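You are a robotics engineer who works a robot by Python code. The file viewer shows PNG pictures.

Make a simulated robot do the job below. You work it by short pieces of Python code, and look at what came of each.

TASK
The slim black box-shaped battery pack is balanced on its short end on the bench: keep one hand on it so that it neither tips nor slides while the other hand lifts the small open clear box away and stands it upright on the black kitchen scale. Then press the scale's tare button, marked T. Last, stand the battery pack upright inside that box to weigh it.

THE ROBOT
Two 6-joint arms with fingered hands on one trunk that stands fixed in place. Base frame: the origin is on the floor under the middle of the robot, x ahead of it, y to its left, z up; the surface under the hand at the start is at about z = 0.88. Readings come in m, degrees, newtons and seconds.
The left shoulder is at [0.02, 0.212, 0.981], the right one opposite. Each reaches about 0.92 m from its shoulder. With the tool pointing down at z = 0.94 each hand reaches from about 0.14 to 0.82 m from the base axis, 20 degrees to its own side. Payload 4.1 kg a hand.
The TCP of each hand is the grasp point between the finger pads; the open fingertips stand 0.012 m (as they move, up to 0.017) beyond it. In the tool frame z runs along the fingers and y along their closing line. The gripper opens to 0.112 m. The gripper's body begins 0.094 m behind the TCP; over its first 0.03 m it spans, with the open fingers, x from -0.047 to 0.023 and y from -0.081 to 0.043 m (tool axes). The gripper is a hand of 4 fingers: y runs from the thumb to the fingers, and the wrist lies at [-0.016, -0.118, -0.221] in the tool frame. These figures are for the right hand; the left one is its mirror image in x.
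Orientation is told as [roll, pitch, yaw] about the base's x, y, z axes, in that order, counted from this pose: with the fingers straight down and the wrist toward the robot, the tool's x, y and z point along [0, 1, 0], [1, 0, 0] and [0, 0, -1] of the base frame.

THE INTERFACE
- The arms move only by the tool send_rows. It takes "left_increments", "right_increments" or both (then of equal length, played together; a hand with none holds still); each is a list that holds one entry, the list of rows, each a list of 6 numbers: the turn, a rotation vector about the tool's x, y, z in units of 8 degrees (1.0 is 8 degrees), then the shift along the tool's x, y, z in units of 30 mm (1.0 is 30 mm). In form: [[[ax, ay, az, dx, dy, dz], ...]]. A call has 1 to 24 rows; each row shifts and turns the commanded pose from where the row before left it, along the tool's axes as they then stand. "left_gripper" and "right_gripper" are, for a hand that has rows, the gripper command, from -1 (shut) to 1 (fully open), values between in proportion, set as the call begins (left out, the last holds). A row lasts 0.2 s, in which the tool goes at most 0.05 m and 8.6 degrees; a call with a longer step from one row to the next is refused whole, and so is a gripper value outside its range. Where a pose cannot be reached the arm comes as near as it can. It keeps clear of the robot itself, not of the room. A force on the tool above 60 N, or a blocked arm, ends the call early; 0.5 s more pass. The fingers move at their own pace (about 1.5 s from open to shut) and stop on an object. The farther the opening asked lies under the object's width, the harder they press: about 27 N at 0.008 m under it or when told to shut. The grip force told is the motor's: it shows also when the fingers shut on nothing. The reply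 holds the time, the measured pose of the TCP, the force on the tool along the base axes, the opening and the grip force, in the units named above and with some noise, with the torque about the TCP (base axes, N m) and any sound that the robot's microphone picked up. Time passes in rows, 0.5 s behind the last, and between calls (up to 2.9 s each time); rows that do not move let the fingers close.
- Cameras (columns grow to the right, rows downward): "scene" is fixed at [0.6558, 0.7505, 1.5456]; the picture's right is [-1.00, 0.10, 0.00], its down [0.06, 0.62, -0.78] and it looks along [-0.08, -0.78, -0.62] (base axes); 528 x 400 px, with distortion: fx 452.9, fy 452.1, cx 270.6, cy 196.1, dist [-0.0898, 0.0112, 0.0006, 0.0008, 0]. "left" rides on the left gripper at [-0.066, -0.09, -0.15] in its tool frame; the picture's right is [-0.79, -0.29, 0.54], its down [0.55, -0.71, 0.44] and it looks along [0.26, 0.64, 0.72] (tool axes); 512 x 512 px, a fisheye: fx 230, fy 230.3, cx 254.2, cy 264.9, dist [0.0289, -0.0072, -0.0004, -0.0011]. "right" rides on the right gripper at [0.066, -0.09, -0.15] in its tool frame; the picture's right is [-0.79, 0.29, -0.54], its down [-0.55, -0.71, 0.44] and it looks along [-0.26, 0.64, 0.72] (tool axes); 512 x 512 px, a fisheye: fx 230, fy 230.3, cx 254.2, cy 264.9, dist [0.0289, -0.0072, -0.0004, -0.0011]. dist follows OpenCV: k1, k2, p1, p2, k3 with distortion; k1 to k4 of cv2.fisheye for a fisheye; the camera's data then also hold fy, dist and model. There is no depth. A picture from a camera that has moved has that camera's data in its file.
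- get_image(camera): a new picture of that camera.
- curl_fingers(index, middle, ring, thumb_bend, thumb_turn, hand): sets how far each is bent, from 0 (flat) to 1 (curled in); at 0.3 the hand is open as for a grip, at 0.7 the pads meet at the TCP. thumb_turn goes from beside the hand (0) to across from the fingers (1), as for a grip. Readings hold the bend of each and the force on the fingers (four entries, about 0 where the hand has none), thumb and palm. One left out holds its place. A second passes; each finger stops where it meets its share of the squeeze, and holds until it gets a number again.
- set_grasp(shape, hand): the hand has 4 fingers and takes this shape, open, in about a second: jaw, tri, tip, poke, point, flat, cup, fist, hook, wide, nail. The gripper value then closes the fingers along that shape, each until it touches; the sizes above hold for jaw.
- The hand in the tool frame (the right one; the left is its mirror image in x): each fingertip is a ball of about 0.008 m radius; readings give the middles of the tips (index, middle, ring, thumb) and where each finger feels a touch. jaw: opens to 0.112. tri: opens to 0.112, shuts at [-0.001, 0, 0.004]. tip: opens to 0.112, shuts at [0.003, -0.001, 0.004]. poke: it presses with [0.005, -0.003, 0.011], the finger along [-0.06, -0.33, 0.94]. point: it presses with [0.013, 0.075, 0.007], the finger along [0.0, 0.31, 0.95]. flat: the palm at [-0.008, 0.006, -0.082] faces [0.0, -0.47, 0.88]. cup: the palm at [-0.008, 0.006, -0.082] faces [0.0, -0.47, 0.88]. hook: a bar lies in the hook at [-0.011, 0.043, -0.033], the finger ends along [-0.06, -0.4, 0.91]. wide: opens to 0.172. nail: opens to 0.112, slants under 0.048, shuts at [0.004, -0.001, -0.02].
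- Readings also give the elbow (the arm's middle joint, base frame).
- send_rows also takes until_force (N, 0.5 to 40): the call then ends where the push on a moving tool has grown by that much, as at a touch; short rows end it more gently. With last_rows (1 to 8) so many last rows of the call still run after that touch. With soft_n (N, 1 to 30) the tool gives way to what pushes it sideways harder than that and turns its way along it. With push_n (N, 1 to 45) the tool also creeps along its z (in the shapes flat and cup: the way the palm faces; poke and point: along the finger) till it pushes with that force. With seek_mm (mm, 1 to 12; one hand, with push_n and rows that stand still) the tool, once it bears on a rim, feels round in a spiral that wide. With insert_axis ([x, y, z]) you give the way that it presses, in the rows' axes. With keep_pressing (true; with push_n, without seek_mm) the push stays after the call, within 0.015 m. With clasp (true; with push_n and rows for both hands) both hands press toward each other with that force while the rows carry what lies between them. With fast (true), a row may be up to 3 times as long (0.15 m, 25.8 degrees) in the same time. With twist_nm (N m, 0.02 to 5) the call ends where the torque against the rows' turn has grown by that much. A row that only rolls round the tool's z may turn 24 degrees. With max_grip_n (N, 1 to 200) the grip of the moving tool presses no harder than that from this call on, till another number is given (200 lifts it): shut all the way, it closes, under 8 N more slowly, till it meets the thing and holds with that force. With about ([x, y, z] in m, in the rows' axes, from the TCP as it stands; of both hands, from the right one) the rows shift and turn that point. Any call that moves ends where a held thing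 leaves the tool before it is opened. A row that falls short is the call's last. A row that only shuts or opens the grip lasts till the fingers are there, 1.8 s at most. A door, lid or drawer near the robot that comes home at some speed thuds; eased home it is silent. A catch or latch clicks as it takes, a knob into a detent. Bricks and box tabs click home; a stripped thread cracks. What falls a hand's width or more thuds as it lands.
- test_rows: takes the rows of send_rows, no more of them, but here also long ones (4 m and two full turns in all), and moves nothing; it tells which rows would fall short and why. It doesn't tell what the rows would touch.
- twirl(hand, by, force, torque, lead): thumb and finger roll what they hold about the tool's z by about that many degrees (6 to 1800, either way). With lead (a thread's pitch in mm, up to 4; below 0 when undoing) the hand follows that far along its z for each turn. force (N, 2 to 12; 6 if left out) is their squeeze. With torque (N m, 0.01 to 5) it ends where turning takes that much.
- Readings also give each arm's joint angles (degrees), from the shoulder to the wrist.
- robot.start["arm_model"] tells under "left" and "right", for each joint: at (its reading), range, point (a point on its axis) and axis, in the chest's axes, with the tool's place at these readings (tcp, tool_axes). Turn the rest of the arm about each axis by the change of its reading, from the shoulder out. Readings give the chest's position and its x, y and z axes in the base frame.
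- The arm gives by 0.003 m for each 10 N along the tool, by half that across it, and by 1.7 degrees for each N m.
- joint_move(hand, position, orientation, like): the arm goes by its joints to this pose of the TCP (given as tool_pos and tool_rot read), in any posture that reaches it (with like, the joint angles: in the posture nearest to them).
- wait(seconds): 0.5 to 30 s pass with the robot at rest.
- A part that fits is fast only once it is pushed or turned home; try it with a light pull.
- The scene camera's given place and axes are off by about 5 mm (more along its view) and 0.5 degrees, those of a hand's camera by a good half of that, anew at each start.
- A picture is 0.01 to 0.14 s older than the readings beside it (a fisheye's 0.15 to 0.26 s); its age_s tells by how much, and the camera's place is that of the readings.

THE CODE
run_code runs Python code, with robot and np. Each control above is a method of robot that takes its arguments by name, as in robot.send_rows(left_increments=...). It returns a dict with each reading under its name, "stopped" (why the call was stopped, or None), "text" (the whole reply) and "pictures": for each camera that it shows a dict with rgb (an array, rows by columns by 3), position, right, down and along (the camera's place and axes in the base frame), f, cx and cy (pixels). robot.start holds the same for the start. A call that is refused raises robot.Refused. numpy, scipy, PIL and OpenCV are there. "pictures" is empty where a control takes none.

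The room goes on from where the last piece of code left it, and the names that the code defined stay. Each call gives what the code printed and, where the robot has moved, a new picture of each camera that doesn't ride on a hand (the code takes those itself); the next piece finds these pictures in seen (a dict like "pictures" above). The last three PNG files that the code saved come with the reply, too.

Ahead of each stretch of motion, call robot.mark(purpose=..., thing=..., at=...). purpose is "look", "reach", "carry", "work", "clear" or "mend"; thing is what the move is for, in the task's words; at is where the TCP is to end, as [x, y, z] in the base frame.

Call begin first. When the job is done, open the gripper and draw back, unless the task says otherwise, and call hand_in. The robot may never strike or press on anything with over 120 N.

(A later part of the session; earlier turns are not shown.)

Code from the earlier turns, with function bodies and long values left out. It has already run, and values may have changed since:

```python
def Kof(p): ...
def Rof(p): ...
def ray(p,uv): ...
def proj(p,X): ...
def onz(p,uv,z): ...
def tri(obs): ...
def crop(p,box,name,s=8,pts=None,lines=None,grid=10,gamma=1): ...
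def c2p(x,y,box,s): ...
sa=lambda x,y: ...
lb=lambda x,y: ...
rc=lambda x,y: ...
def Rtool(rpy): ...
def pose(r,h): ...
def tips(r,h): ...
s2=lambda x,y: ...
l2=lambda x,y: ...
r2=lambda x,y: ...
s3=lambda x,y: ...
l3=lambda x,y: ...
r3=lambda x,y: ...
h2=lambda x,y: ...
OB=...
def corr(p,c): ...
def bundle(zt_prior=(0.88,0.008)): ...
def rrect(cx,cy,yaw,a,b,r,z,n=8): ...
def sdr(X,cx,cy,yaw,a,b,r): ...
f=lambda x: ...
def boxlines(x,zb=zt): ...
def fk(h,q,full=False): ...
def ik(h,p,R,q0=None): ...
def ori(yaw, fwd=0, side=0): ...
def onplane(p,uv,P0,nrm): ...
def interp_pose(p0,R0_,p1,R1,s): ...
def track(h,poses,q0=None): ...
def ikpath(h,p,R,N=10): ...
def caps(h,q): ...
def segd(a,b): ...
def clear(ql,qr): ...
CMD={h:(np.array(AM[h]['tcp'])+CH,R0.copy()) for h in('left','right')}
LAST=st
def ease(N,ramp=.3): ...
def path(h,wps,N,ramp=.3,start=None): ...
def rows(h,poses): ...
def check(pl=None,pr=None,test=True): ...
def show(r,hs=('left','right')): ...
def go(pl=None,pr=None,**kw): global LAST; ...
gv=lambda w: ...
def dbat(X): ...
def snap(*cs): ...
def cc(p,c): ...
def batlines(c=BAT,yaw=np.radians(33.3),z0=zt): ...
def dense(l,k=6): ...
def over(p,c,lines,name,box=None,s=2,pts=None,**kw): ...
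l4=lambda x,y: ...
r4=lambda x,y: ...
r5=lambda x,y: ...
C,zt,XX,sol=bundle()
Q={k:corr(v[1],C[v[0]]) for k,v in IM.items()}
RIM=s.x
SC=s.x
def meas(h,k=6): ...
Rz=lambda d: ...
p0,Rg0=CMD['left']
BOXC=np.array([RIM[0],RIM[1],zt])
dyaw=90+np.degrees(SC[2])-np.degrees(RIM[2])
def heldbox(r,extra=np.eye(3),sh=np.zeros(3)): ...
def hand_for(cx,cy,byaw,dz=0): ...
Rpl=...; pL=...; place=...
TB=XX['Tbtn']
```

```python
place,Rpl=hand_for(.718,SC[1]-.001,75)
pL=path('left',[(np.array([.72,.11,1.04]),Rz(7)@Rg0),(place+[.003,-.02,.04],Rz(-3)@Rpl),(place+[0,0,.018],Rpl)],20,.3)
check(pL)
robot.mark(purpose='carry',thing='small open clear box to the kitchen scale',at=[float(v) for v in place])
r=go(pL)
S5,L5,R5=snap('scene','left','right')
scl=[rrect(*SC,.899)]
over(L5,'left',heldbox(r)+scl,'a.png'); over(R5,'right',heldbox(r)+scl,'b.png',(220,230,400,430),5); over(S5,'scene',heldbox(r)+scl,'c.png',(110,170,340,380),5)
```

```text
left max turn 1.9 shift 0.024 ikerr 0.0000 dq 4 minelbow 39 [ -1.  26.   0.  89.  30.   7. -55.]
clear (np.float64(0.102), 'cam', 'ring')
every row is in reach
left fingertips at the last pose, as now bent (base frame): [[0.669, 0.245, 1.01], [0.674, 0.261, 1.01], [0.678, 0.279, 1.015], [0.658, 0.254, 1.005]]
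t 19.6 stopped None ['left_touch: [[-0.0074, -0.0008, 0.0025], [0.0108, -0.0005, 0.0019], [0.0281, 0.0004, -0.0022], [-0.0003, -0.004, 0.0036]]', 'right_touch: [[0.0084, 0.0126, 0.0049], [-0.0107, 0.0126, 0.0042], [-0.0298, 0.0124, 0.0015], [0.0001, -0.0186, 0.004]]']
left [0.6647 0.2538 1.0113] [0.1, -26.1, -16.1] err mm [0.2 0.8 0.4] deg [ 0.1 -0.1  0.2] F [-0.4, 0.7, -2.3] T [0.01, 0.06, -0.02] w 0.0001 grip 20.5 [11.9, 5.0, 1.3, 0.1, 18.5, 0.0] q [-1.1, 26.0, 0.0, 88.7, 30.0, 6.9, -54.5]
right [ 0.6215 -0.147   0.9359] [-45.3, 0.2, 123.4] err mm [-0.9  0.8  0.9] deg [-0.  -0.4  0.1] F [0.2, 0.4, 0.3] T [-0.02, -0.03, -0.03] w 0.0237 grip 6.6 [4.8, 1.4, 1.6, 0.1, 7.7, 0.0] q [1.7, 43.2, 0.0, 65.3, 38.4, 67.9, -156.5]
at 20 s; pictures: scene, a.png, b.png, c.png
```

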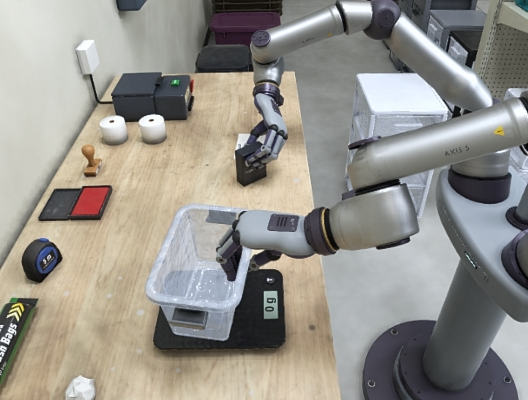

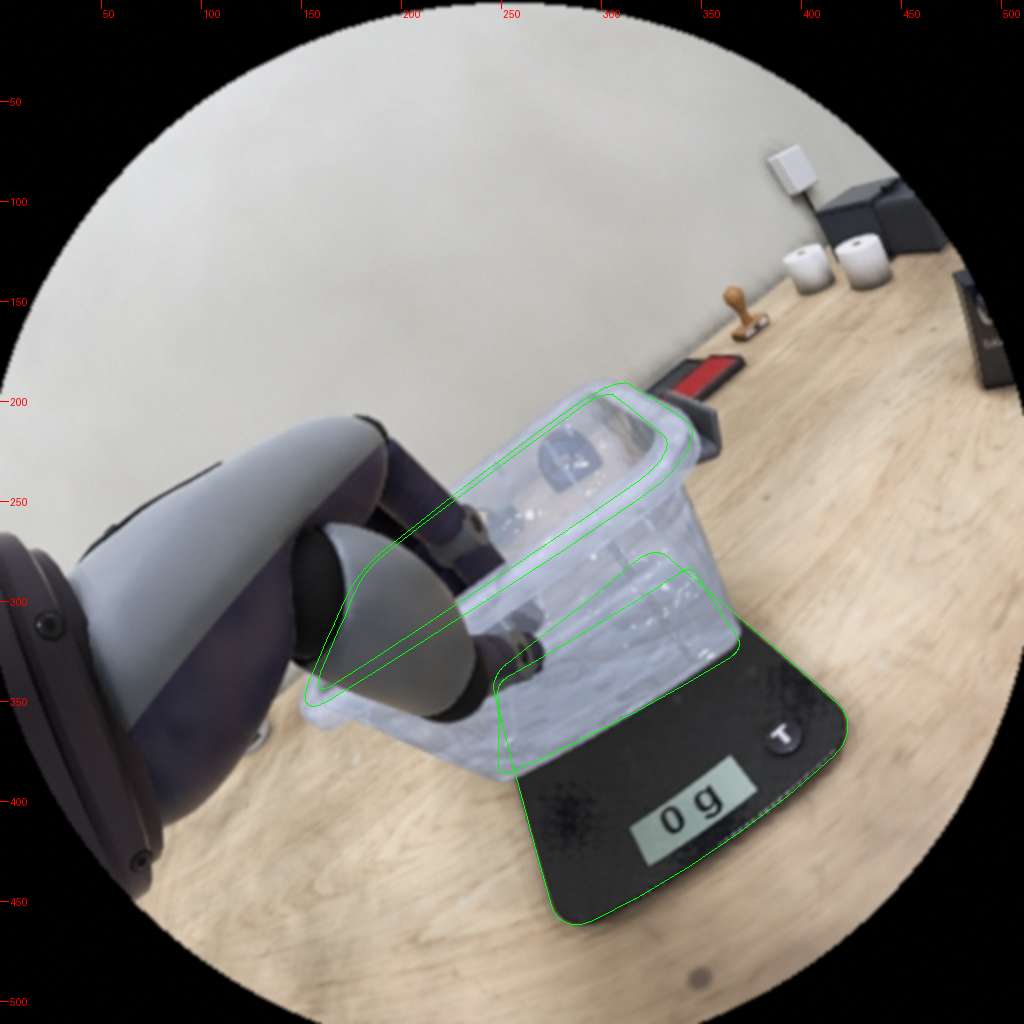

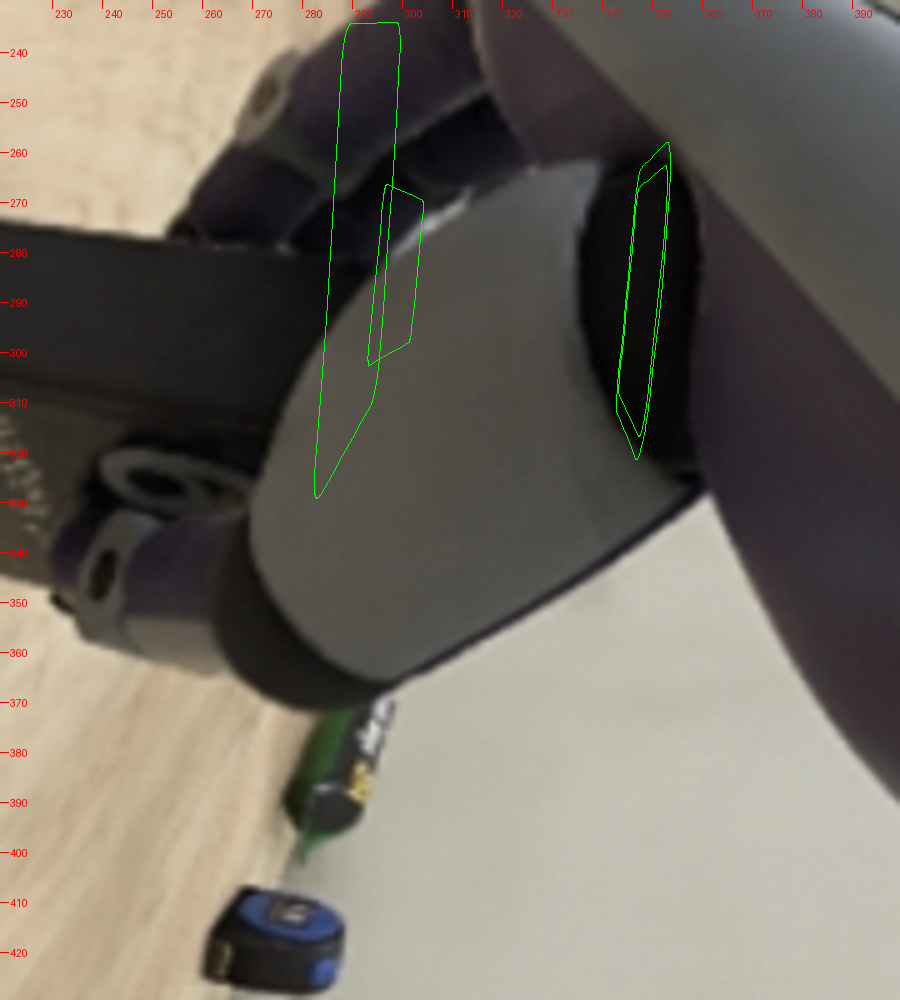

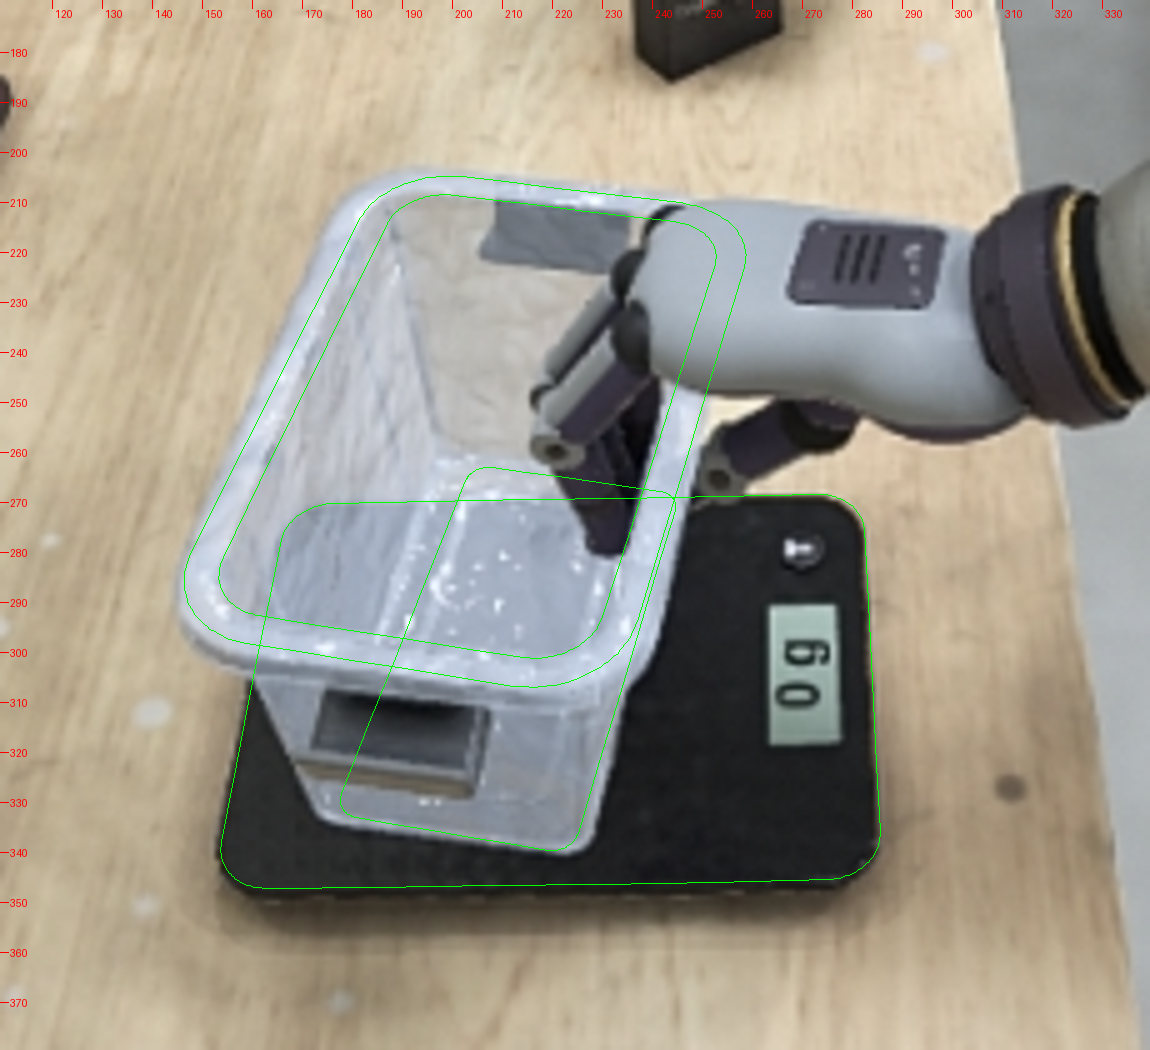

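```python
pc,Rc_=CMD['left']
dz=np.cumsum([.002,.004,.004,.003]+[.001]*9)
pL=[(pc-[0,0,d],Rc_) for d in dz]
r=go(pL,until_force=2.5)
print(r['text'][:600])
S6,L6=snap('scene','left')
over(L6,'left',[],'a.png',(220,240,450,480),4)
```

```text
t 22.5 stopped stopped in row 12 (left hand): the force on the tool changed by as much as was asked; the commanded pose now lies on the row's line, as far along as the tool got ['left_touch: [[-0.0071, 0.0001, 0.0028], [0.0112, -0.0014, 0.0029], [0.0286, 0.0003, -0.0018], [-0.0006, -0.0039, 0.0047]]', 'right_touch: [[0.0076, 0.013, 0.0052], [-0.011, 0.0125, 0.0055], [-0.03, 0.0119, 0.0014], [0.0001, -0.0188, 0.0039]]']
left [0.664  0.2515 0.9933] [0.2, -26.1, -16.1] err mm [-0.5 -1.5  4.4] deg [ 0.1 -0.1  0.3] F [-0.9, 0.2, -0.8] T [0.03, 0.02, -0.02] w 0.0001 grip 20.3 [11.4, 5.0, 1.5, 0.1, 18.0, 0.0] q [0.6, 27.2, 0.0, 88.2, 42.6, 7.1, -67.9]
right [ 0.6215 -0.1471  0.9359] [-45.3, 0.2, 123.4] err mm [-0.9  0.7  0.9] deg [-0.  -0.4  0.1] F [0.7, -0.1, -0.7] T [-0.05, 0.0, 0.0] w 0.0237 grip 7.2 [4.8, 1.4, 1.7, 0.0, 7.7, 0.0] q [1.7, 43.2, 0.0, 65.3, 38.4, 67.9, -156.5]
time_s: 22.5
left_tool_pos: [0.664, 0.2515, 0.9933]
left_tool_rot: [0.2, -26.1, -16.1]
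left_wrist_force: [-0.9, 0.2, -0.8]
left_ft_torque: [0.03, 0.02, -0.02]
left_gripper_width: 0.0001
left_grasp_force: 20.3
left_shape: jaw
left_bend: [0.71, 0.71, 0.71, 0.69, 1.0]
left_finger forces: [11.4, 5.0, 1.5, 0.1, 18.0, 0.0]
left_fingertips: [[-0.006, 0.0047, 0.0031], [0.011, 0.0045, 0.0037], [0.0287, 0.0065, -0.0009], [-0.0002, -0.0089, 0.0027]]
left_touch: [[-0.0071, 0.0001, 0.0028], [0.0112, -0.0014, 0.0029], [0.0286, 0.0003, -0.0018], [-0.0006, -0.0039, 0.0047]]
left_joint angles: [0.6, 27.2, 0.0, 88.2, 42.6, 7.1, -67.9]
left_elbow: [0.2224, 0.3219, 1.2763]
right_tool_pos: [0.6215, -0.1471, 0.9359]
right_tool_rot: [-45.3, 0.2, 123.4]
right_wrist_force: [0.7, -0.1, -0.7]
right_ft_torque: [-0.05, 0.0, 0.0]
right_gripper_width: 0.0237
right_grasp_force: 7.2
right_shape: jaw
right_bend: [0.62, 0.62, 0.63, 0.59, 1.0]
right_finger forces: [4.8, 1.4, 1.7, 0.0, 7.7, 0.0]
right_fingertips: [[0.0079, 0.0187, 0.0053], [-0.011, 0.0187, 0.0046], [-0.0299, 0.0178, 0.0004], [-0.0001, -0.0263, 0.0044]]
right_touch: [[0.0076, 0.013, 0.0052], [-0.011, 0.0125, 0.0055], [-0.03, 0.0119, 0.0014], [0.0001, -0.0188, 0.0039]]
right_joint angles: [1.7, 43.2, 0.0, 65.3, 38.4, 67.9, -156.5]
right_elbow: [0.3032, -0.3017, 1.2085]
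left joints allow a turn about the tool's z of: [80.0, 0.0]
chest position: [0.0009, 0.0001, 0.9796]
chest axes: [[1.0, 0.0, 0.0], [0.0, 1.0, 0.0], [0.0, 0.0, 1.0]]
stopped in row 12 (left hand): the force on the tool changed by as much as was asked; the commanded pose now lies on the row's line, as far along as the tool got
time_s: 22.5
left_tool_pos: [0.664, 0.2515, 0.9933]
left_tool_rot: [0.2, -26.1, -16.1]
left_wrist_force: [-0.9, 0.2, -0.8]
left_ft_torque: [0.03, 0.02, -0.02]
left_gripper_width: 0.0001
left_grasp_force: 20.3
left_shape: jaw
left_bend: [0.71, 0.71, 0.71, 0.69, 1.0]
left_finger forces: [11.4, 5.0, 1.5, 0.1, 18.0, 0.0]
left_fingertips: [[-0.006, 0.0047, 0.0031], [0.011, 0.0045, 0.0037], [0.0287, 0.0065, -0.0009], [-0.0002, -0.0089, 0.0027]]
left_touch: [[-0.0071, 0.0001, 0.0028], [0.0112, -0.0014, 0.0029], [0.0286, 0.0003, -0.0018], [-0.0006, -0.0039, 0.0047]]
left_joint angles: [0.6, 27.2, 0.0,
at 22 s; pictures: scene, a.png
```

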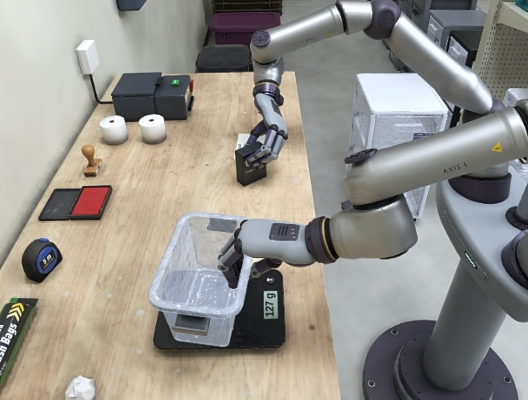

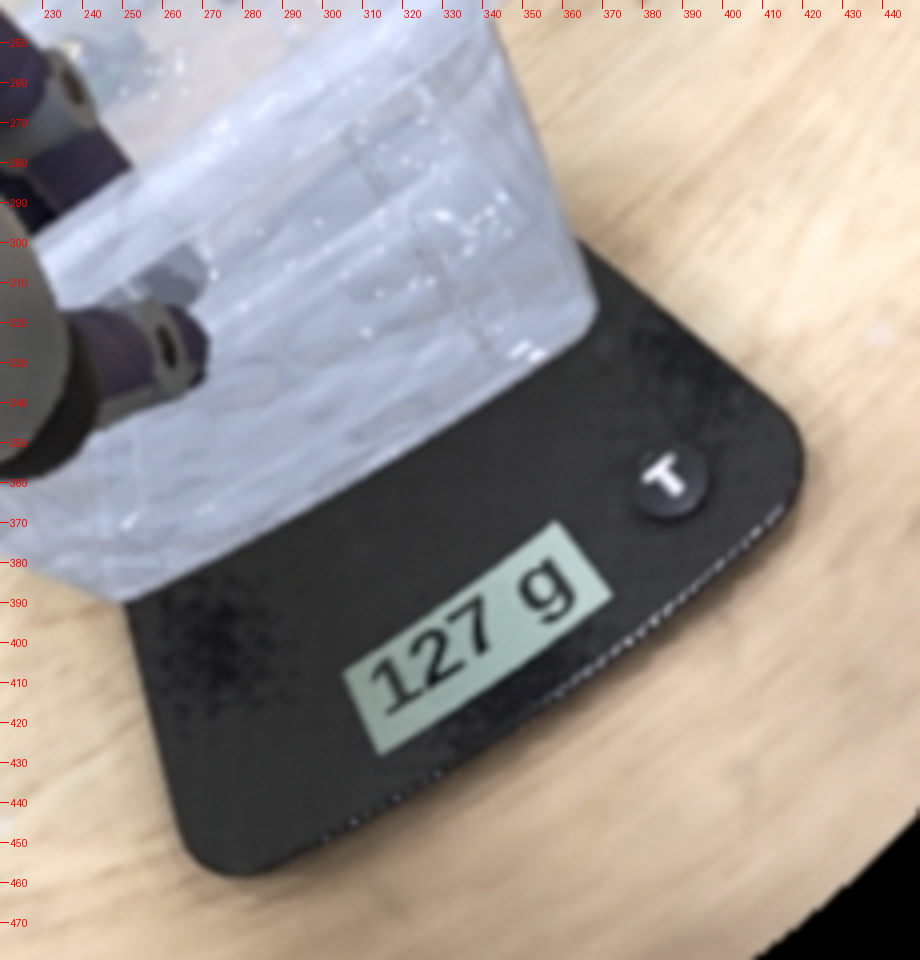

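```python
CMD['left']=(np.r_[pc[:2],.9928],Rc_)
crop(L5,(375,350,410,385),'a.png',20); crop(L6,(368,342,403,377),'b.png',20)
BX=np.array([.718,SC[1]-.001,np.radians(75)])
def dbox(X,BX=None,z0=.899):
    BX=globals()['BX'] if BX is None else BX
    z=np.clip(X[2],z0,z0+.122); h=(z-z0)/.122
    d1=np.hypot(max(sdr(X,*BX,.08+.016*h,.045+.015*h,.01),0),X[2]-z)
    d2=np.hypot(max(sdr(X,*BX,.105,.069,.028),0),X[2]-np.clip(X[2],z0+.106,z0+.123))
    return min(d1,d2)
bb=np.array([[x,y,z] for x in(-.026,0,.026,.052) for y in(.02,.045) for z in np.linspace(-.142,-.02,10)])
for yaw,f_ in[(-30,22),(-30,26),(-35,26),(-35,30)]:
    R=ori(yaw,f_); pT=TB-R@np.array([-.005,-.003,.011])
    print(yaw,f_,[round(min(dbox(pT+[0,0,dz]+R@v) for v in bb),3) for dz in(0,.02,.04)],ik('left',pT,R,[3,31,0,94,62,16,-96])[0].round(0))
```

```text
-30 22 [np.float64(0.0), np.float64(0.0), np.float64(0.0)] [   5.   31.    0.   94.   69.   18. -105.]
-30 26 [np.float64(0.0), np.float64(0.0), np.float64(0.0)] [   9.   31.    0.   95.   85.   22. -123.]
-35 26 [np.float64(0.0), np.float64(0.0), np.float64(0.0)] [   9.   32.    0.   92.   75.   27. -115.]
-35 30 [np.float64(0.0), np.float64(0.0), np.float64(0.0)] [  12.   33.    0.   94.   86.   31. -127.]
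at 22 s; pictures: a.png, b.png
```

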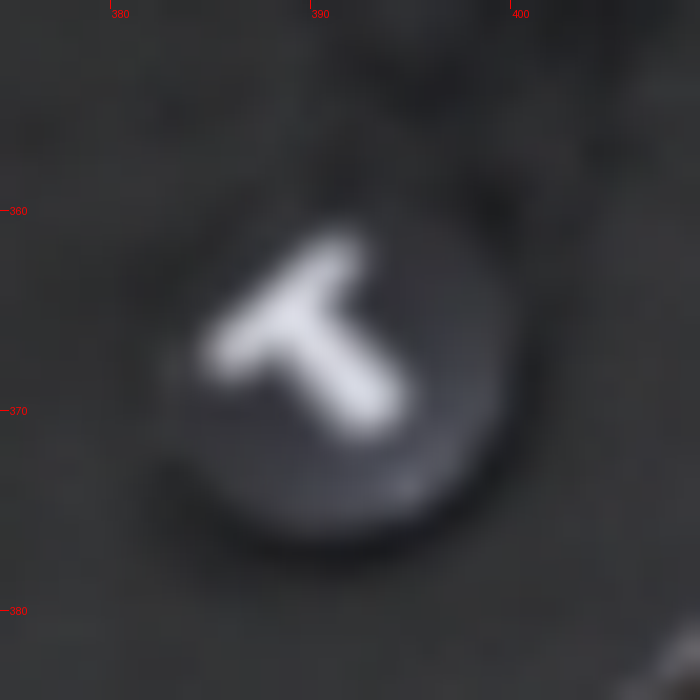

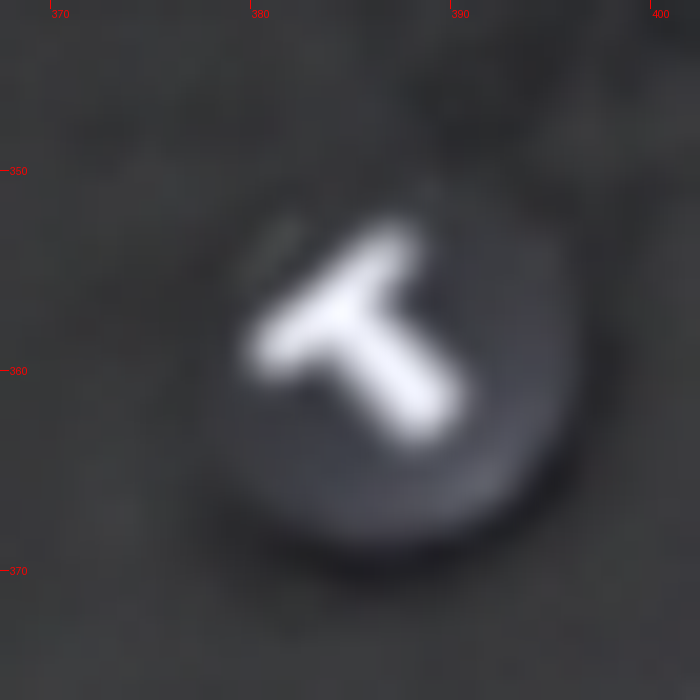

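```python
uv5=c2p(330,352,(375,350),20); uv6=c2p(383,352,(368,342),20)
X,e=tri([(cc(L5,'left'),uv5),(cc(L6,'left'),uv6),(Q['S'],OB['Tbtn']['S']),(Q['L'],OB['Tbtn']['L']),(Q['R'],OB['Tbtn']['R'])]); print(X,e)
print(onz(cc(L5,'left'),uv5,.9015),onz(cc(L6,'left'),uv6,.9015))
TB=X
kn=np.array([[x,y,z] for x in(-.012,.012,.038) for y,z in[(.033,-.093),(.03,-.07),(.02,-.04),(.02,-.115)]])
for yaw,f_ in[(-30,22),(-30,26),(-35,26),(-30,30),(-25,26)]:
    R=ori(yaw,f_); pT=TB-R@np.array([-.005,-.003,.011])
    print(yaw,f_,[round(min(dbox(pT+[0,0,dz]+R@v) for v in kn)-.012,3) for dz in(0,.02,.04,.06)],ik('left',pT,R,[3,31,0,94,62,16,-96])[0].round(0))
RT=ori(-30,26)
pc,Rc_=CMD['left']
up=np.array([.59,.225,1.04])
pL=path('left',[(pc+[-.003,.001,.03],Rz(-3)@Rc_),(pc+[-.018,-.002,.052],Rz(-7)@Rc_),(up,RT)],12,.3)
check(pL)
def dshell(X,BX=None,z0=.899):
    BX=globals()['BX'] if BX is None else BX
    z=np.clip(X[2],z0,z0+.122); h=(z-z0)/.122
    d1=np.hypot(abs(sdr(X,*BX,.079+.015*h,.044+.014*h,.012)),X[2]-z)
    d2=np.hypot(max(abs(sdr(X,*BX,.0985,.0625,.023))-.0055,0),X[2]-np.clip(X[2],z0+.106,z0+.123))
    return min(d1,d2)
print([round(min(dshell(p+R@np.array(t)) for t in([-.009,.033,.004],[.011,.033,.004],[.031,.033,0],[0,-.034,.003],[0,-.036,-.022]))-.009,3) for p,R in pL])
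```

```text
[0.61530119 0.19557895 0.90098684] [array([0.4, 0.6]), array([-0.5, -1.4]), array([-0.4,  0. ]), array([0.1, 0.3]), array([-0.3,  0.1])]
[0.61576455 0.19551863 0.9015    ] [0.61363764 0.19628835 0.9015    ]
-30 22 [np.float64(0.0), np.float64(-0.005), np.float64(-0.003), np.float64(-0.007)] [   5.   31.    0.   94.   69.   18. -105.]
-30 26 [np.float64(0.008), np.float64(0.001), np.float64(-0.0), np.float64(-0.003)] [   9.   31.    0.   95.   85.   22. -123.]
-35 26 [np.float64(0.004), np.float64(-0.003), np.float64(-0.003), np.float64(-0.007)] [   9.   32.    0.   92.   75.   27. -116.]
-30 30 [np.float64(0.013), np.float64(0.006), np.float64(0.003), np.float64(0.0)] [  12.   32.    0.   98.   97.   27. -136.]
-25 26 [np.float64(0.011), np.float64(0.004), np.float64(0.003), np.float64(0.0)] [   9.   31.    0.   99.   99.   19. -135.]
left max turn 2.0 shift 0.015 ikerr 0.0000 dq 3 minelbow 85 [  1.  17.   0.  94.  45.  23. -76.]
clear (np.float64(0.282), 'idx', 'ring')
every row is in reach
left fingertips at the last pose, as now bent (base frame): [[0.593, 0.216, 1.039], [0.601, 0.231, 1.039], [0.609, 0.247, 1.044], [0.585, 0.228, 1.034]]
[np.float64(0.02), np.float64(0.016), np.float64(0.01), np.float64(0.011), np.float64(0.017), np.float64(0.025), np.float64(0.025), np.float64(0.024), np.float64(0.023), np.float64(0.023), np.float64(0.024), np.float64(0.025)]
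at 22 s; pictures: scene
```

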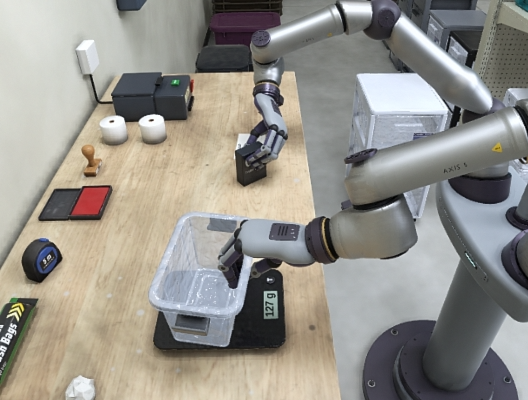

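```python
res=[]
for yaw in(-40,-35,-30,-25):
  for f_ in(30,35,40):
    for sd in(-15,0,15):
        R=ori(yaw,f_,sd); pT=TB-R@np.array([-.005,-.003,.011])
        cl=min(dbox(pT+[0,0,dz]+R@v) for v in kn for dz in(0,.008))-.012
        q,e=ik('left',pT,R,[9,31,0,94,85,22,-120])
        fa=np.degrees(np.arccos(-(R@np.array([.06,-.33,.94]))[2]))
        if e<1e-4 and cl>.013: print(yaw,f_,sd,round(cl,3),q.round(0),round(fa))
```

```text
-40 35 15 0.02 [  15.   32.    0.  106.  116.   36. -171.] 23
-40 40 0 0.015 [  18.   37.    0.   94.   93.   46. -140.] 21
-35 40 0 0.019 [  18.   35.    0.   99.  102.   43. -147.] 21
-30 35 0 0.016 [  15.   33.    0.  101.  106.   35. -148.] 16
-30 40 -15 0.016 [  19.   39.    0.   90.   89.   49. -126.] 23
-30 40 0 0.023 [  18.   34.    0.  103.  112.   42. -156.] 21
-25 35 -15 0.016 [  17.   36.    0.   93.   91.   41. -124.] 19
-25 35 0 0.02 [  15.   32.    0.  105.  119.   34. -159.] 16
-25 40 -15 0.021 [  19.   37.    0.   95.   98.   46. -133.] 23
-25 40 0 0.027 [  18.   34.    0.  108.  123.   42. -166.] 21
at 22 s; pictures: none, as the robot has not moved
```

```python
RT=ori(-30,36,-4)
up=np.array([.575,.222,1.035])
pL=path('left',[(pc+[-.003,.001,.03],Rz(-3)@Rc_),(pc+[-.018,-.002,.052],Rz(-7)@Rc_),(up,ori(-30,30,-2))],12,.3)
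check(pL)
print([round(min(dshell(p+R@np.array(t)) for t in([-.009,.033,.004],[.011,.033,.004],[.031,.033,0],[0,-.034,.003],[0,-.036,-.022]))-.009,3) for p,R in pL])
robot.mark(purpose='clear',thing='small open clear box',at=[float(v) for v in up])
r=go([CMD['left']],left_gripper=gv(.05))
if not r['stopped'] and r['left_gripper_width']>.04:
    r=go(pL)
    robot.mark(purpose='reach',thing='tare button T',at=[float(v) for v in TB])
    r=robot.set_grasp(shape='poke',hand='left'); LAST=r; show(r); print(r['left_fingertips'],r['left_bend'])
S7,L7=snap('scene','left')
RB_=np.r_[BX[:3],RIM[3:6],.899+.1219]
def boxl(x): return [rrect(*x[:3],x[3]+.005,x[4]+.005,x[5]+.005,x[6]),rrect(*x[:3],x[3]-.005,x[4]-.005,x[5]-.005,x[6]),rrect(*x[:3],.08,.045,.008,.899)]
over(L7,'left',boxl(RB_),'a.png',pts=[TB]); over(S7,'scene',boxl(RB_),'c.png',(130,190,360,380),5,pts=tips(r,'left'))
```

```text
left max turn 2.3 shift 0.015 ikerr 0.0000 dq 6 minelbow 85 [  5.  16.   0.  97.  63.  26. -94.]
clear (np.float64(0.279), 'idx', 'ring')
every row is in reach
left fingertips at the last pose, as now bent (base frame): [[0.578, 0.213, 1.035], [0.587, 0.228, 1.035], [0.595, 0.244, 1.039], [0.57, 0.225, 1.029]]
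[np.float64(0.02), np.float64(0.015), np.float64(0.01), np.float64(0.013), np.float64(0.021), np.float64(0.026), np.float64(0.025), np.float64(0.024), np.float64(0.024), np.float64(0.027), np.float64(0.03), np.float64(0.031)]
t 24.2 stopped None ['right_touch: [[0.0083, 0.0135, 0.0051], [-0.0111, 0.0119, 0.005], [-0.0301, 0.0131, 0.0012], [-0.0004, -0.0191, 0.0043]]']
left [0.6655 0.2515 0.9935] [0.1, -26.2, -16.1] err mm [ 1.  -1.5  0.7] deg [ 0.  -0.2  0.2] F [-0.5, -0.2, 0.0] T [-0.01, 0.0, 0.02] w 0.0484 grip 0.0 [0.1, 0.1, 0.1, 0.1, 0.1, 0.0] q [0.7, 27.3, 0.0, 88.0, 43.5, 7.3, -68.8]
right [ 0.6214 -0.1471  0.9359] [-45.3, 0.2, 123.4] err mm [-1.   0.7  0.9] deg [-0.  -0.4  0.1] F [0.8, 0.4, 0.9] T [-0.01, -0.02, 0.02] w 0.0237 grip 7.0 [4.9, 1.5, 1.6, 0.0, 7.6, 0.0] q [1.7, 43.2, 0.0, 65.3, 38.4, 67.9, -156.5]
t 26.9 stopped None ['right_touch: [[0.0083, 0.0132, 0.0053], [-0.0109, 0.0122, 0.0049], [-0.0302, 0.0122, 0.0009], [0.0003, -0.0192, 0.0043]]']
left [0.5753 0.2205 1.036 ] [-1.8, -30.0, -30.1] err mm [ 0.3 -1.5  1. ] deg [ 0.1 -0.1  0. ] F [0.9, 0.8, -0.5] T [0.0, 0.02, 0.03] w 0.0489 grip 0.0 [0.0, 0.0, 0.0, 0.0, 0.0, 0.0] q [5.1, 15.6, 0.0, 97.0, 62.6, 26.0, -93.9]
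right [ 0.6215 -0.1471  0.9358] [-45.4, 0.2, 123.4] err mm [-0.9  0.7  0.8] deg [ 0.1 -0.4  0.1] F [-0.3, -0.2, 1.0] T [-0.07, 0.0, -0.01] w 0.0241 grip 6.4 [4.4, 2.0, 1.1, 0.0, 7.4, 0.0] q [1.7, 43.2, 0.0, 65.3, 38.4, 67.9, -156.5]
t 28.5 stopped None ['right_touch: [[0.0083, 0.0128, 0.0043], [-0.0107, 0.012, 0.0046], [-0.03, 0.0122, -0.0001], [0.0, -0.019, 0.0037]]']
left [0.5755 0.2207 1.0358] [-2.0, -30.0, -30.1] err mm [ 0.5 -1.3  0.8] deg [-0.  -0.  -0.1] F [-0.2, 0.4, -0.1] T [-0.01, -0.03, 0.01] w 0.0 grip 0.0 [0.0, 0.0, 0.0, 0.1, 0.0, 0.0] q [5.1, 15.7, 0.0, 96.9, 62.3, 26.1, -93.5]
right [ 0.6215 -0.1471  0.9359] [-45.4, 0.2, 123.4] err mm [-0.9  0.7  0.9] deg [ 0.1 -0.4  0.1] F [0.9, 0.2, 0.7] T [-0.02, -0.02, 0.0] w 0.0241 grip 7.2 [4.2, 1.8, 1.5, 0.0, 7.9, 0.0] q [1.7, 43.2, 0.0, 65.3, 38.4, 67.9, -156.5]
[[-0.0072, 0.0112, 0.0068], [0.0113, -0.011, -0.0262], [0.0274, -0.0183, -0.039], [-0.0431, 0.0419, -0.0347]] [0.64, 0.86, 0.91, 0.0, 0.06]
at 29 s; pictures: scene, a.png, c.png
```

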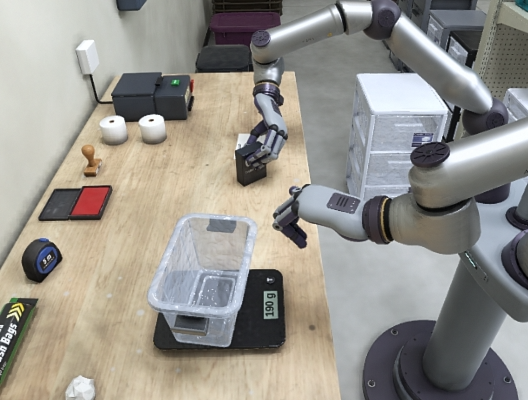

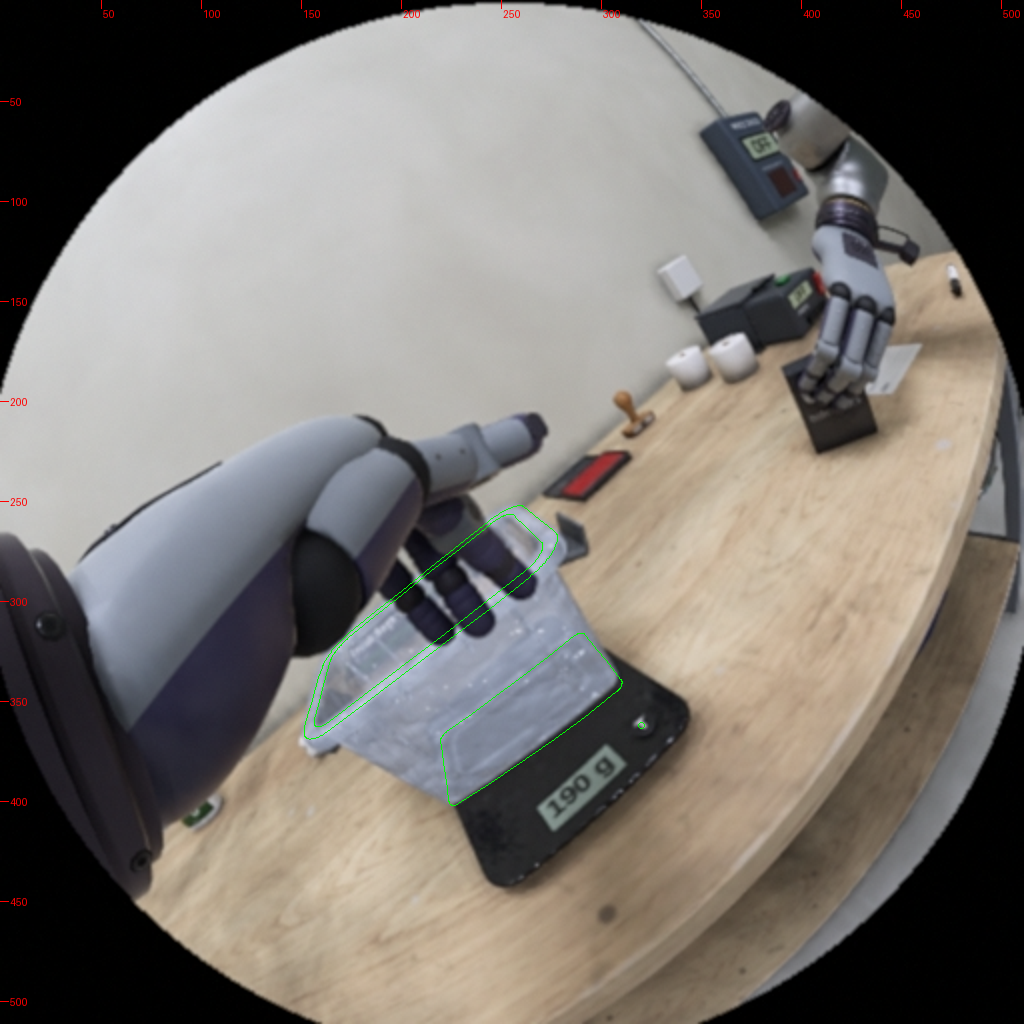

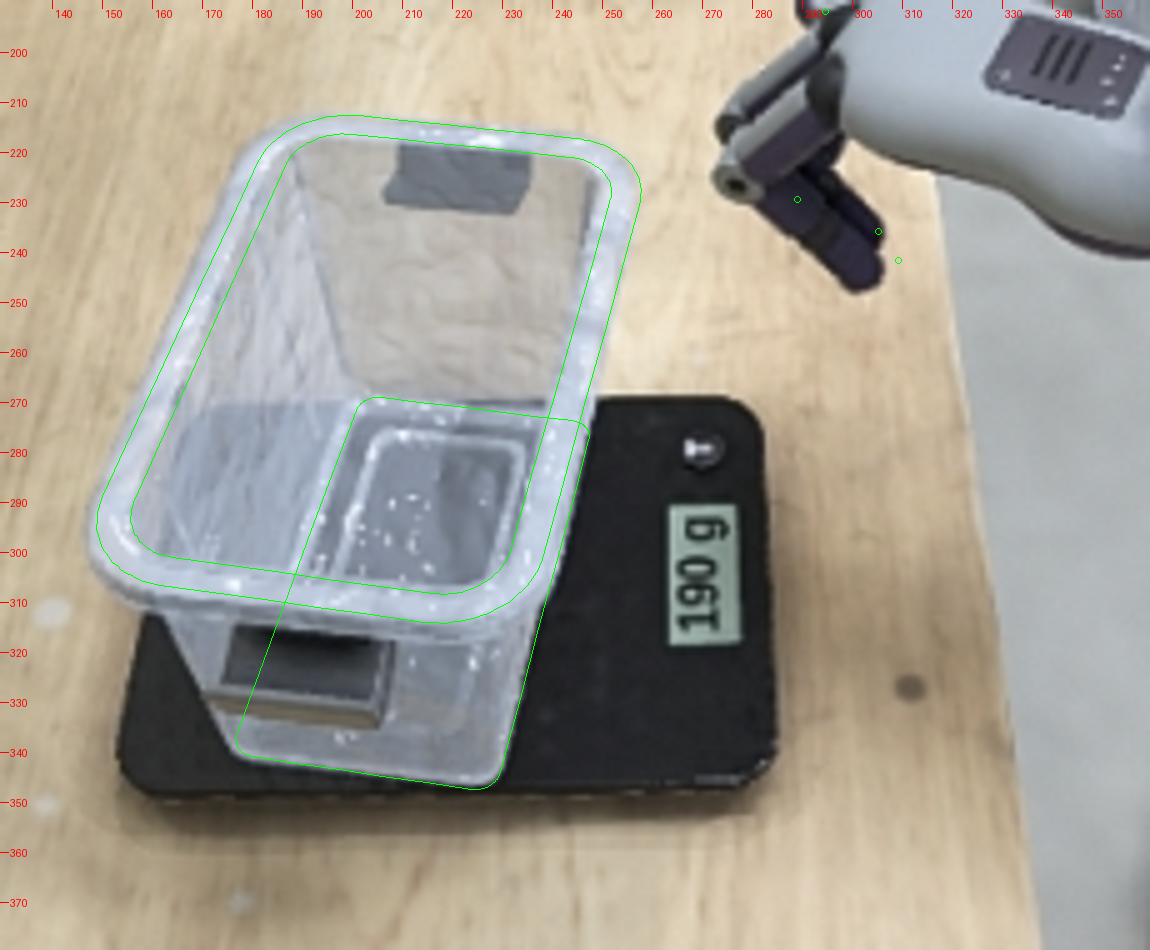

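```python
r=robot.wait(seconds=.5); LAST=r; show(r); print(r['left_fingertips'],r['left_bend'],r['left_shape'])
S7,L7=snap('scene','left')
over(L7,'left',boxl(RB_),'a.png',(140,170,380,460),4,pts=np.vstack([TB,tips(r,'left')])); over(S7,'scene',[],'c.png',(230,150,400,320),6,pts=tips(r,'left'))
```

```text
t 29.0 stopped None ['right_touch: [[0.0081, 0.0136, 0.005], [-0.0104, 0.0123, 0.005], [-0.03, 0.0121, 0.0006], [0.0, -0.0195, 0.0038]]']
left [0.5756 0.2207 1.0359] [-1.9, -29.9, -30.1] err mm [ 0.6 -1.3  0.9] deg [ 0.1  0.  -0.1] F [0.9, 0.0, -0.4] T [0.01, 0.01, 0.0] w 0.0 grip 0.1 [0.1, 0.0, 0.1, 0.0, 0.1, 0.1] q [5.1, 15.7, 0.0, 96.9, 62.3, 26.1, -93.6]
right [ 0.6215 -0.1471  0.9359] [-45.3, 0.2, 123.4] err mm [-0.9  0.7  0.9] deg [-0.  -0.4  0.1] F [0.0, -1.0, -0.4] T [0.0, 0.0, 0.01] w 0.0241 grip 6.7 [4.3, 1.9, 1.6, 0.1, 7.9, 0.0] q [1.7, 43.2, 0.0, 65.3, 38.3, 67.9, -156.5]
[[-0.007, 0.0124, 0.0071], [0.011, -0.0161, -0.0351], [0.0267, -0.0212, -0.045], [-0.0431, 0.0419, -0.0347]] [0.62, 0.91, 0.93, 0.0, 0.07] poke
at 29 s; pictures: scene, a.png, c.png
```

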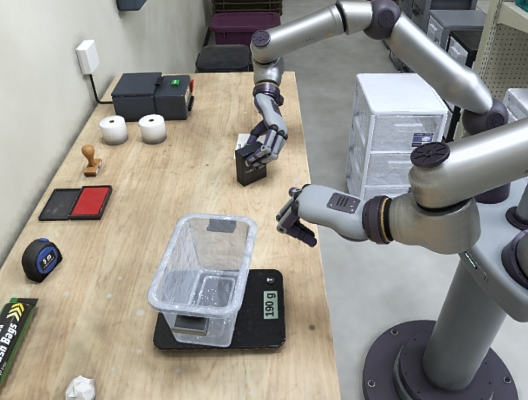

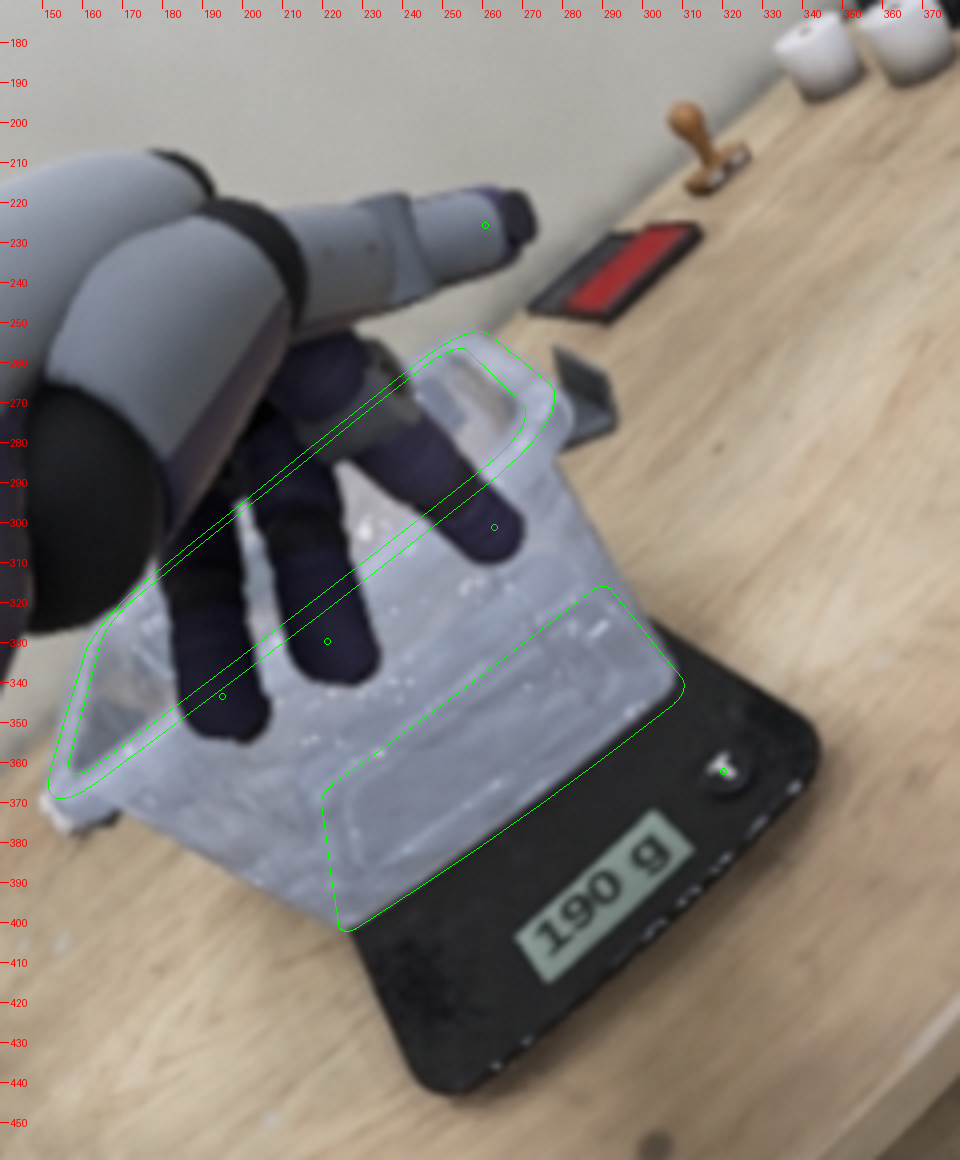

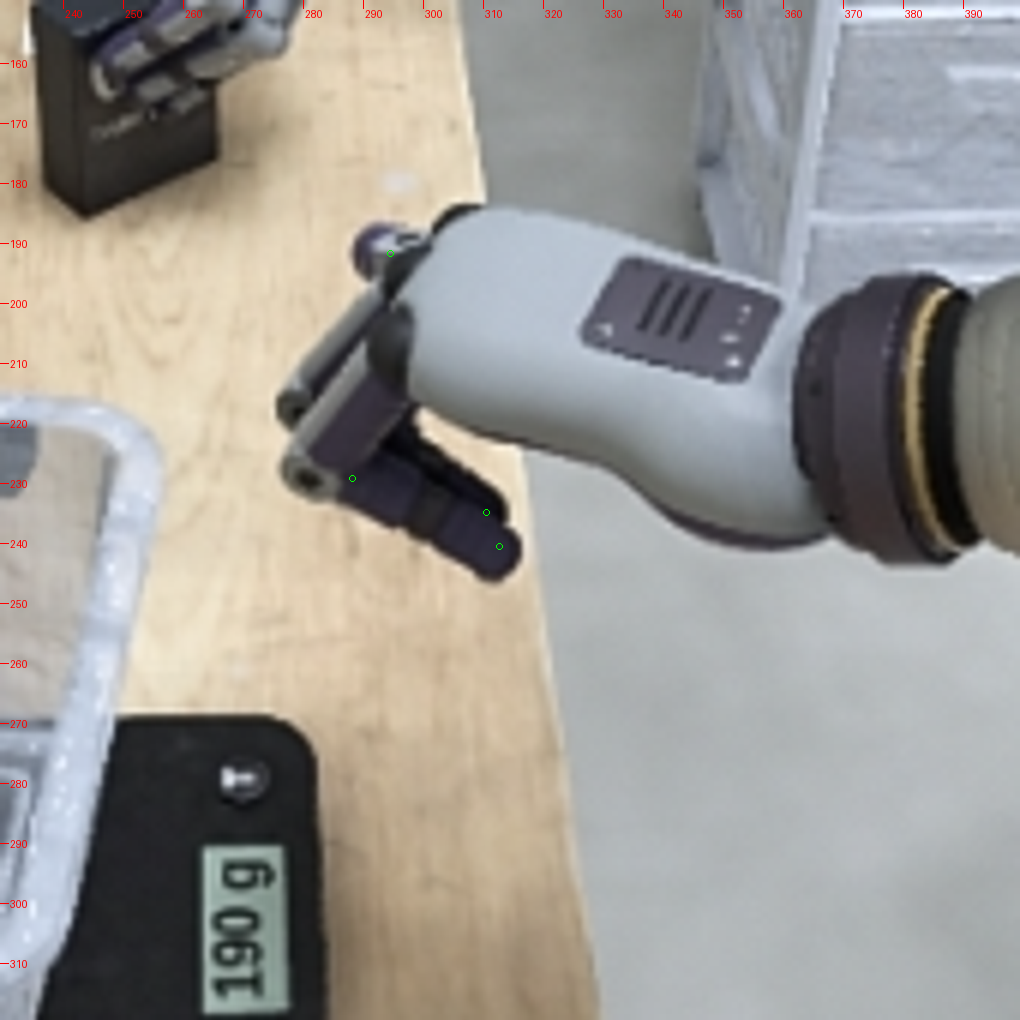

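```python
pl_,Rl=pose(r,'left'); Sc=cc(S7,'scene')
for nm,xy,xx in [('ring pip',(311,479),.040),('mid pip',(294,409),.019),('ring mcp',(388,342),.042)]:
    print(nm,(Rl.T@(onplane(Sc,c2p(*xy,(230,150),6),pl_+Rl[:,0]*xx,Rl[:,0])-pl_)).round(4))
kn=np.array([[x,y,z] for x in(-.012,.012,.036) for y,z in[(.033,-.093),(.033,-.07),(.035,-.04),(.02,-.115)]]+[[-.043,.042,-.035],[-.04,.02,-.06]])
tipc=np.array([-.0055,0,.0035])
pT=TB+[0,0,.008]-RT@tipc
print(pT,[round(min(dbox(pT+[0,0,dz]+RT@v) for v in kn)-.011,3) for dz in(0,.01,.02)])
pre=pT+[-.008,.003,.022]
pL=path('left',[(np.array([.585,.212,.975]),ori(-30,34,-3)),(pre,RT)],10,.35)
print([round(min(dbox(p+R@v) for v in kn)-.011,3) for p,R in pL]); check(pL)
```

```text
ring pip [ 0.04    0.0272 -0.0373]
mid pip [ 0.019   0.0398 -0.0306]
ring mcp [ 0.042   0.0366 -0.0956]
[0.61658457 0.20145529 0.91150112] [np.float64(0.007), np.float64(0.006), np.float64(0.005)]
[np.float64(0.064), np.float64(0.056), np.float64(0.046), np.float64(0.035), np.float64(0.026), np.float64(0.021), np.float64(0.015), np.float64(0.01), np.float64(0.011), np.float64(0.012)]
left max turn 1.0 shift 0.015 ikerr 0.0000 dq 8 minelbow 97 [  15.   31.    0.   99.   97.   36. -136.]
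clear (np.float64(0.248), 'idx', 'ring')
every row is in reach
left fingertips at the last pose, as now bent (base frame): [[0.617, 0.191, 0.936], [0.587, 0.232, 0.953], [0.588, 0.251, 0.957], [0.599, 0.163, 0.989]]
at 29 s; pictures: scene
```

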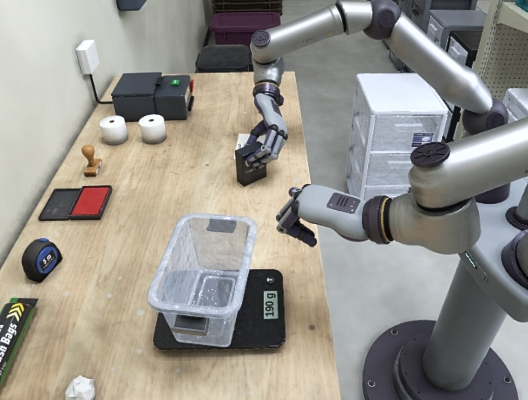

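```python
kn=np.array([[x,y,z] for x in(-.012,.012,.036) for y,z in[(.035,-.094),(.033,-.07),(.02,-.115)]]+[[.012,.04,-.031],[.033,.028,-.037],[-.012,.025,-.04],[-.043,.042,-.035],[-.04,.02,-.06]])
print([round(dbox(pT+RT@v)-.011,3) for v in kn])
pre=pT+[-.01,.004,.022]
pL=path('left',[(np.array([.585,.212,.975]),ori(-30,34,-3)),(pre,RT)],10,.35)
robot.mark(purpose='reach',thing='tare button T',at=[float(v) for v in pT])
r=go(pL); print(r['left_fingertips'],r['left_bend'],tips(r,'left').round(4))
S8,L8=snap('scene','left')
over(L8,'left',boxl(RB_),'a.png',(140,170,380,420),4,pts=np.vstack([TB,tips(r,'left')])); over(S8,'scene',[],'c.png',(200,190,370,350),6,pts=np.vstack([TB,tips(r,'left')]))
```

```text
[np.float64(0.035), np.float64(0.027), np.float64(0.058), np.float64(0.028), np.float64(0.022), np.float64(0.051), np.float64(0.021), np.float64(0.017), np.float64(0.044), np.float64(0.006), np.float64(0.013), np.float64(0.03), np.float64(0.031), np.float64(0.048)]
t 31.5 stopped None ['right_touch: [[0.0078, 0.0126, 0.0039], [-0.0108, 0.0119, 0.0038], [-0.0302, 0.0118, 0.0012], [0.0002, -0.0181, 0.0036]]']
left [0.6091 0.2057 0.9329] [-4.0, -35.7, -29.8] err mm [ 2.5  0.2 -0.6] deg [0.1 0.3 0.2] F [0.9, -0.6, 0.6] T [0.0, 0.03, -0.01] w 0.0 grip 0.1 [0.0, 0.0, 0.0, 0.0, 0.0, 0.0] q [15.1, 30.7, 0.0, 98.5, 96.7, 36.0, -135.5]
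right [ 0.6215 -0.1471  0.936 ] [-45.4, 0.2, 123.4] err mm [-0.9  0.7  1. ] deg [ 0.1 -0.4  0.1] F [0.1, 0.6, 0.2] T [-0.01, 0.0, -0.02] w 0.0244 grip 6.8 [4.2, 2.6, 1.4, 0.0, 8.2, 0.0] q [1.7, 43.2, 0.0, 65.3, 38.4, 67.9, -156.5]
[[-0.0072, 0.0105, 0.0064], [0.011, -0.0161, -0.0351], [0.0267, -0.0212, -0.045], [-0.0431, 0.0419, -0.0347]] [0.63, 0.91, 0.93, 0.0, 0.07] [[0.6157 0.1931 0.9343]
 [0.5871 0.2338 0.9513]
 [0.5872 0.2526 0.9555]
 [0.5994 0.1645 0.9879]]
at 32 s; pictures: scene, a.png, c.png
```

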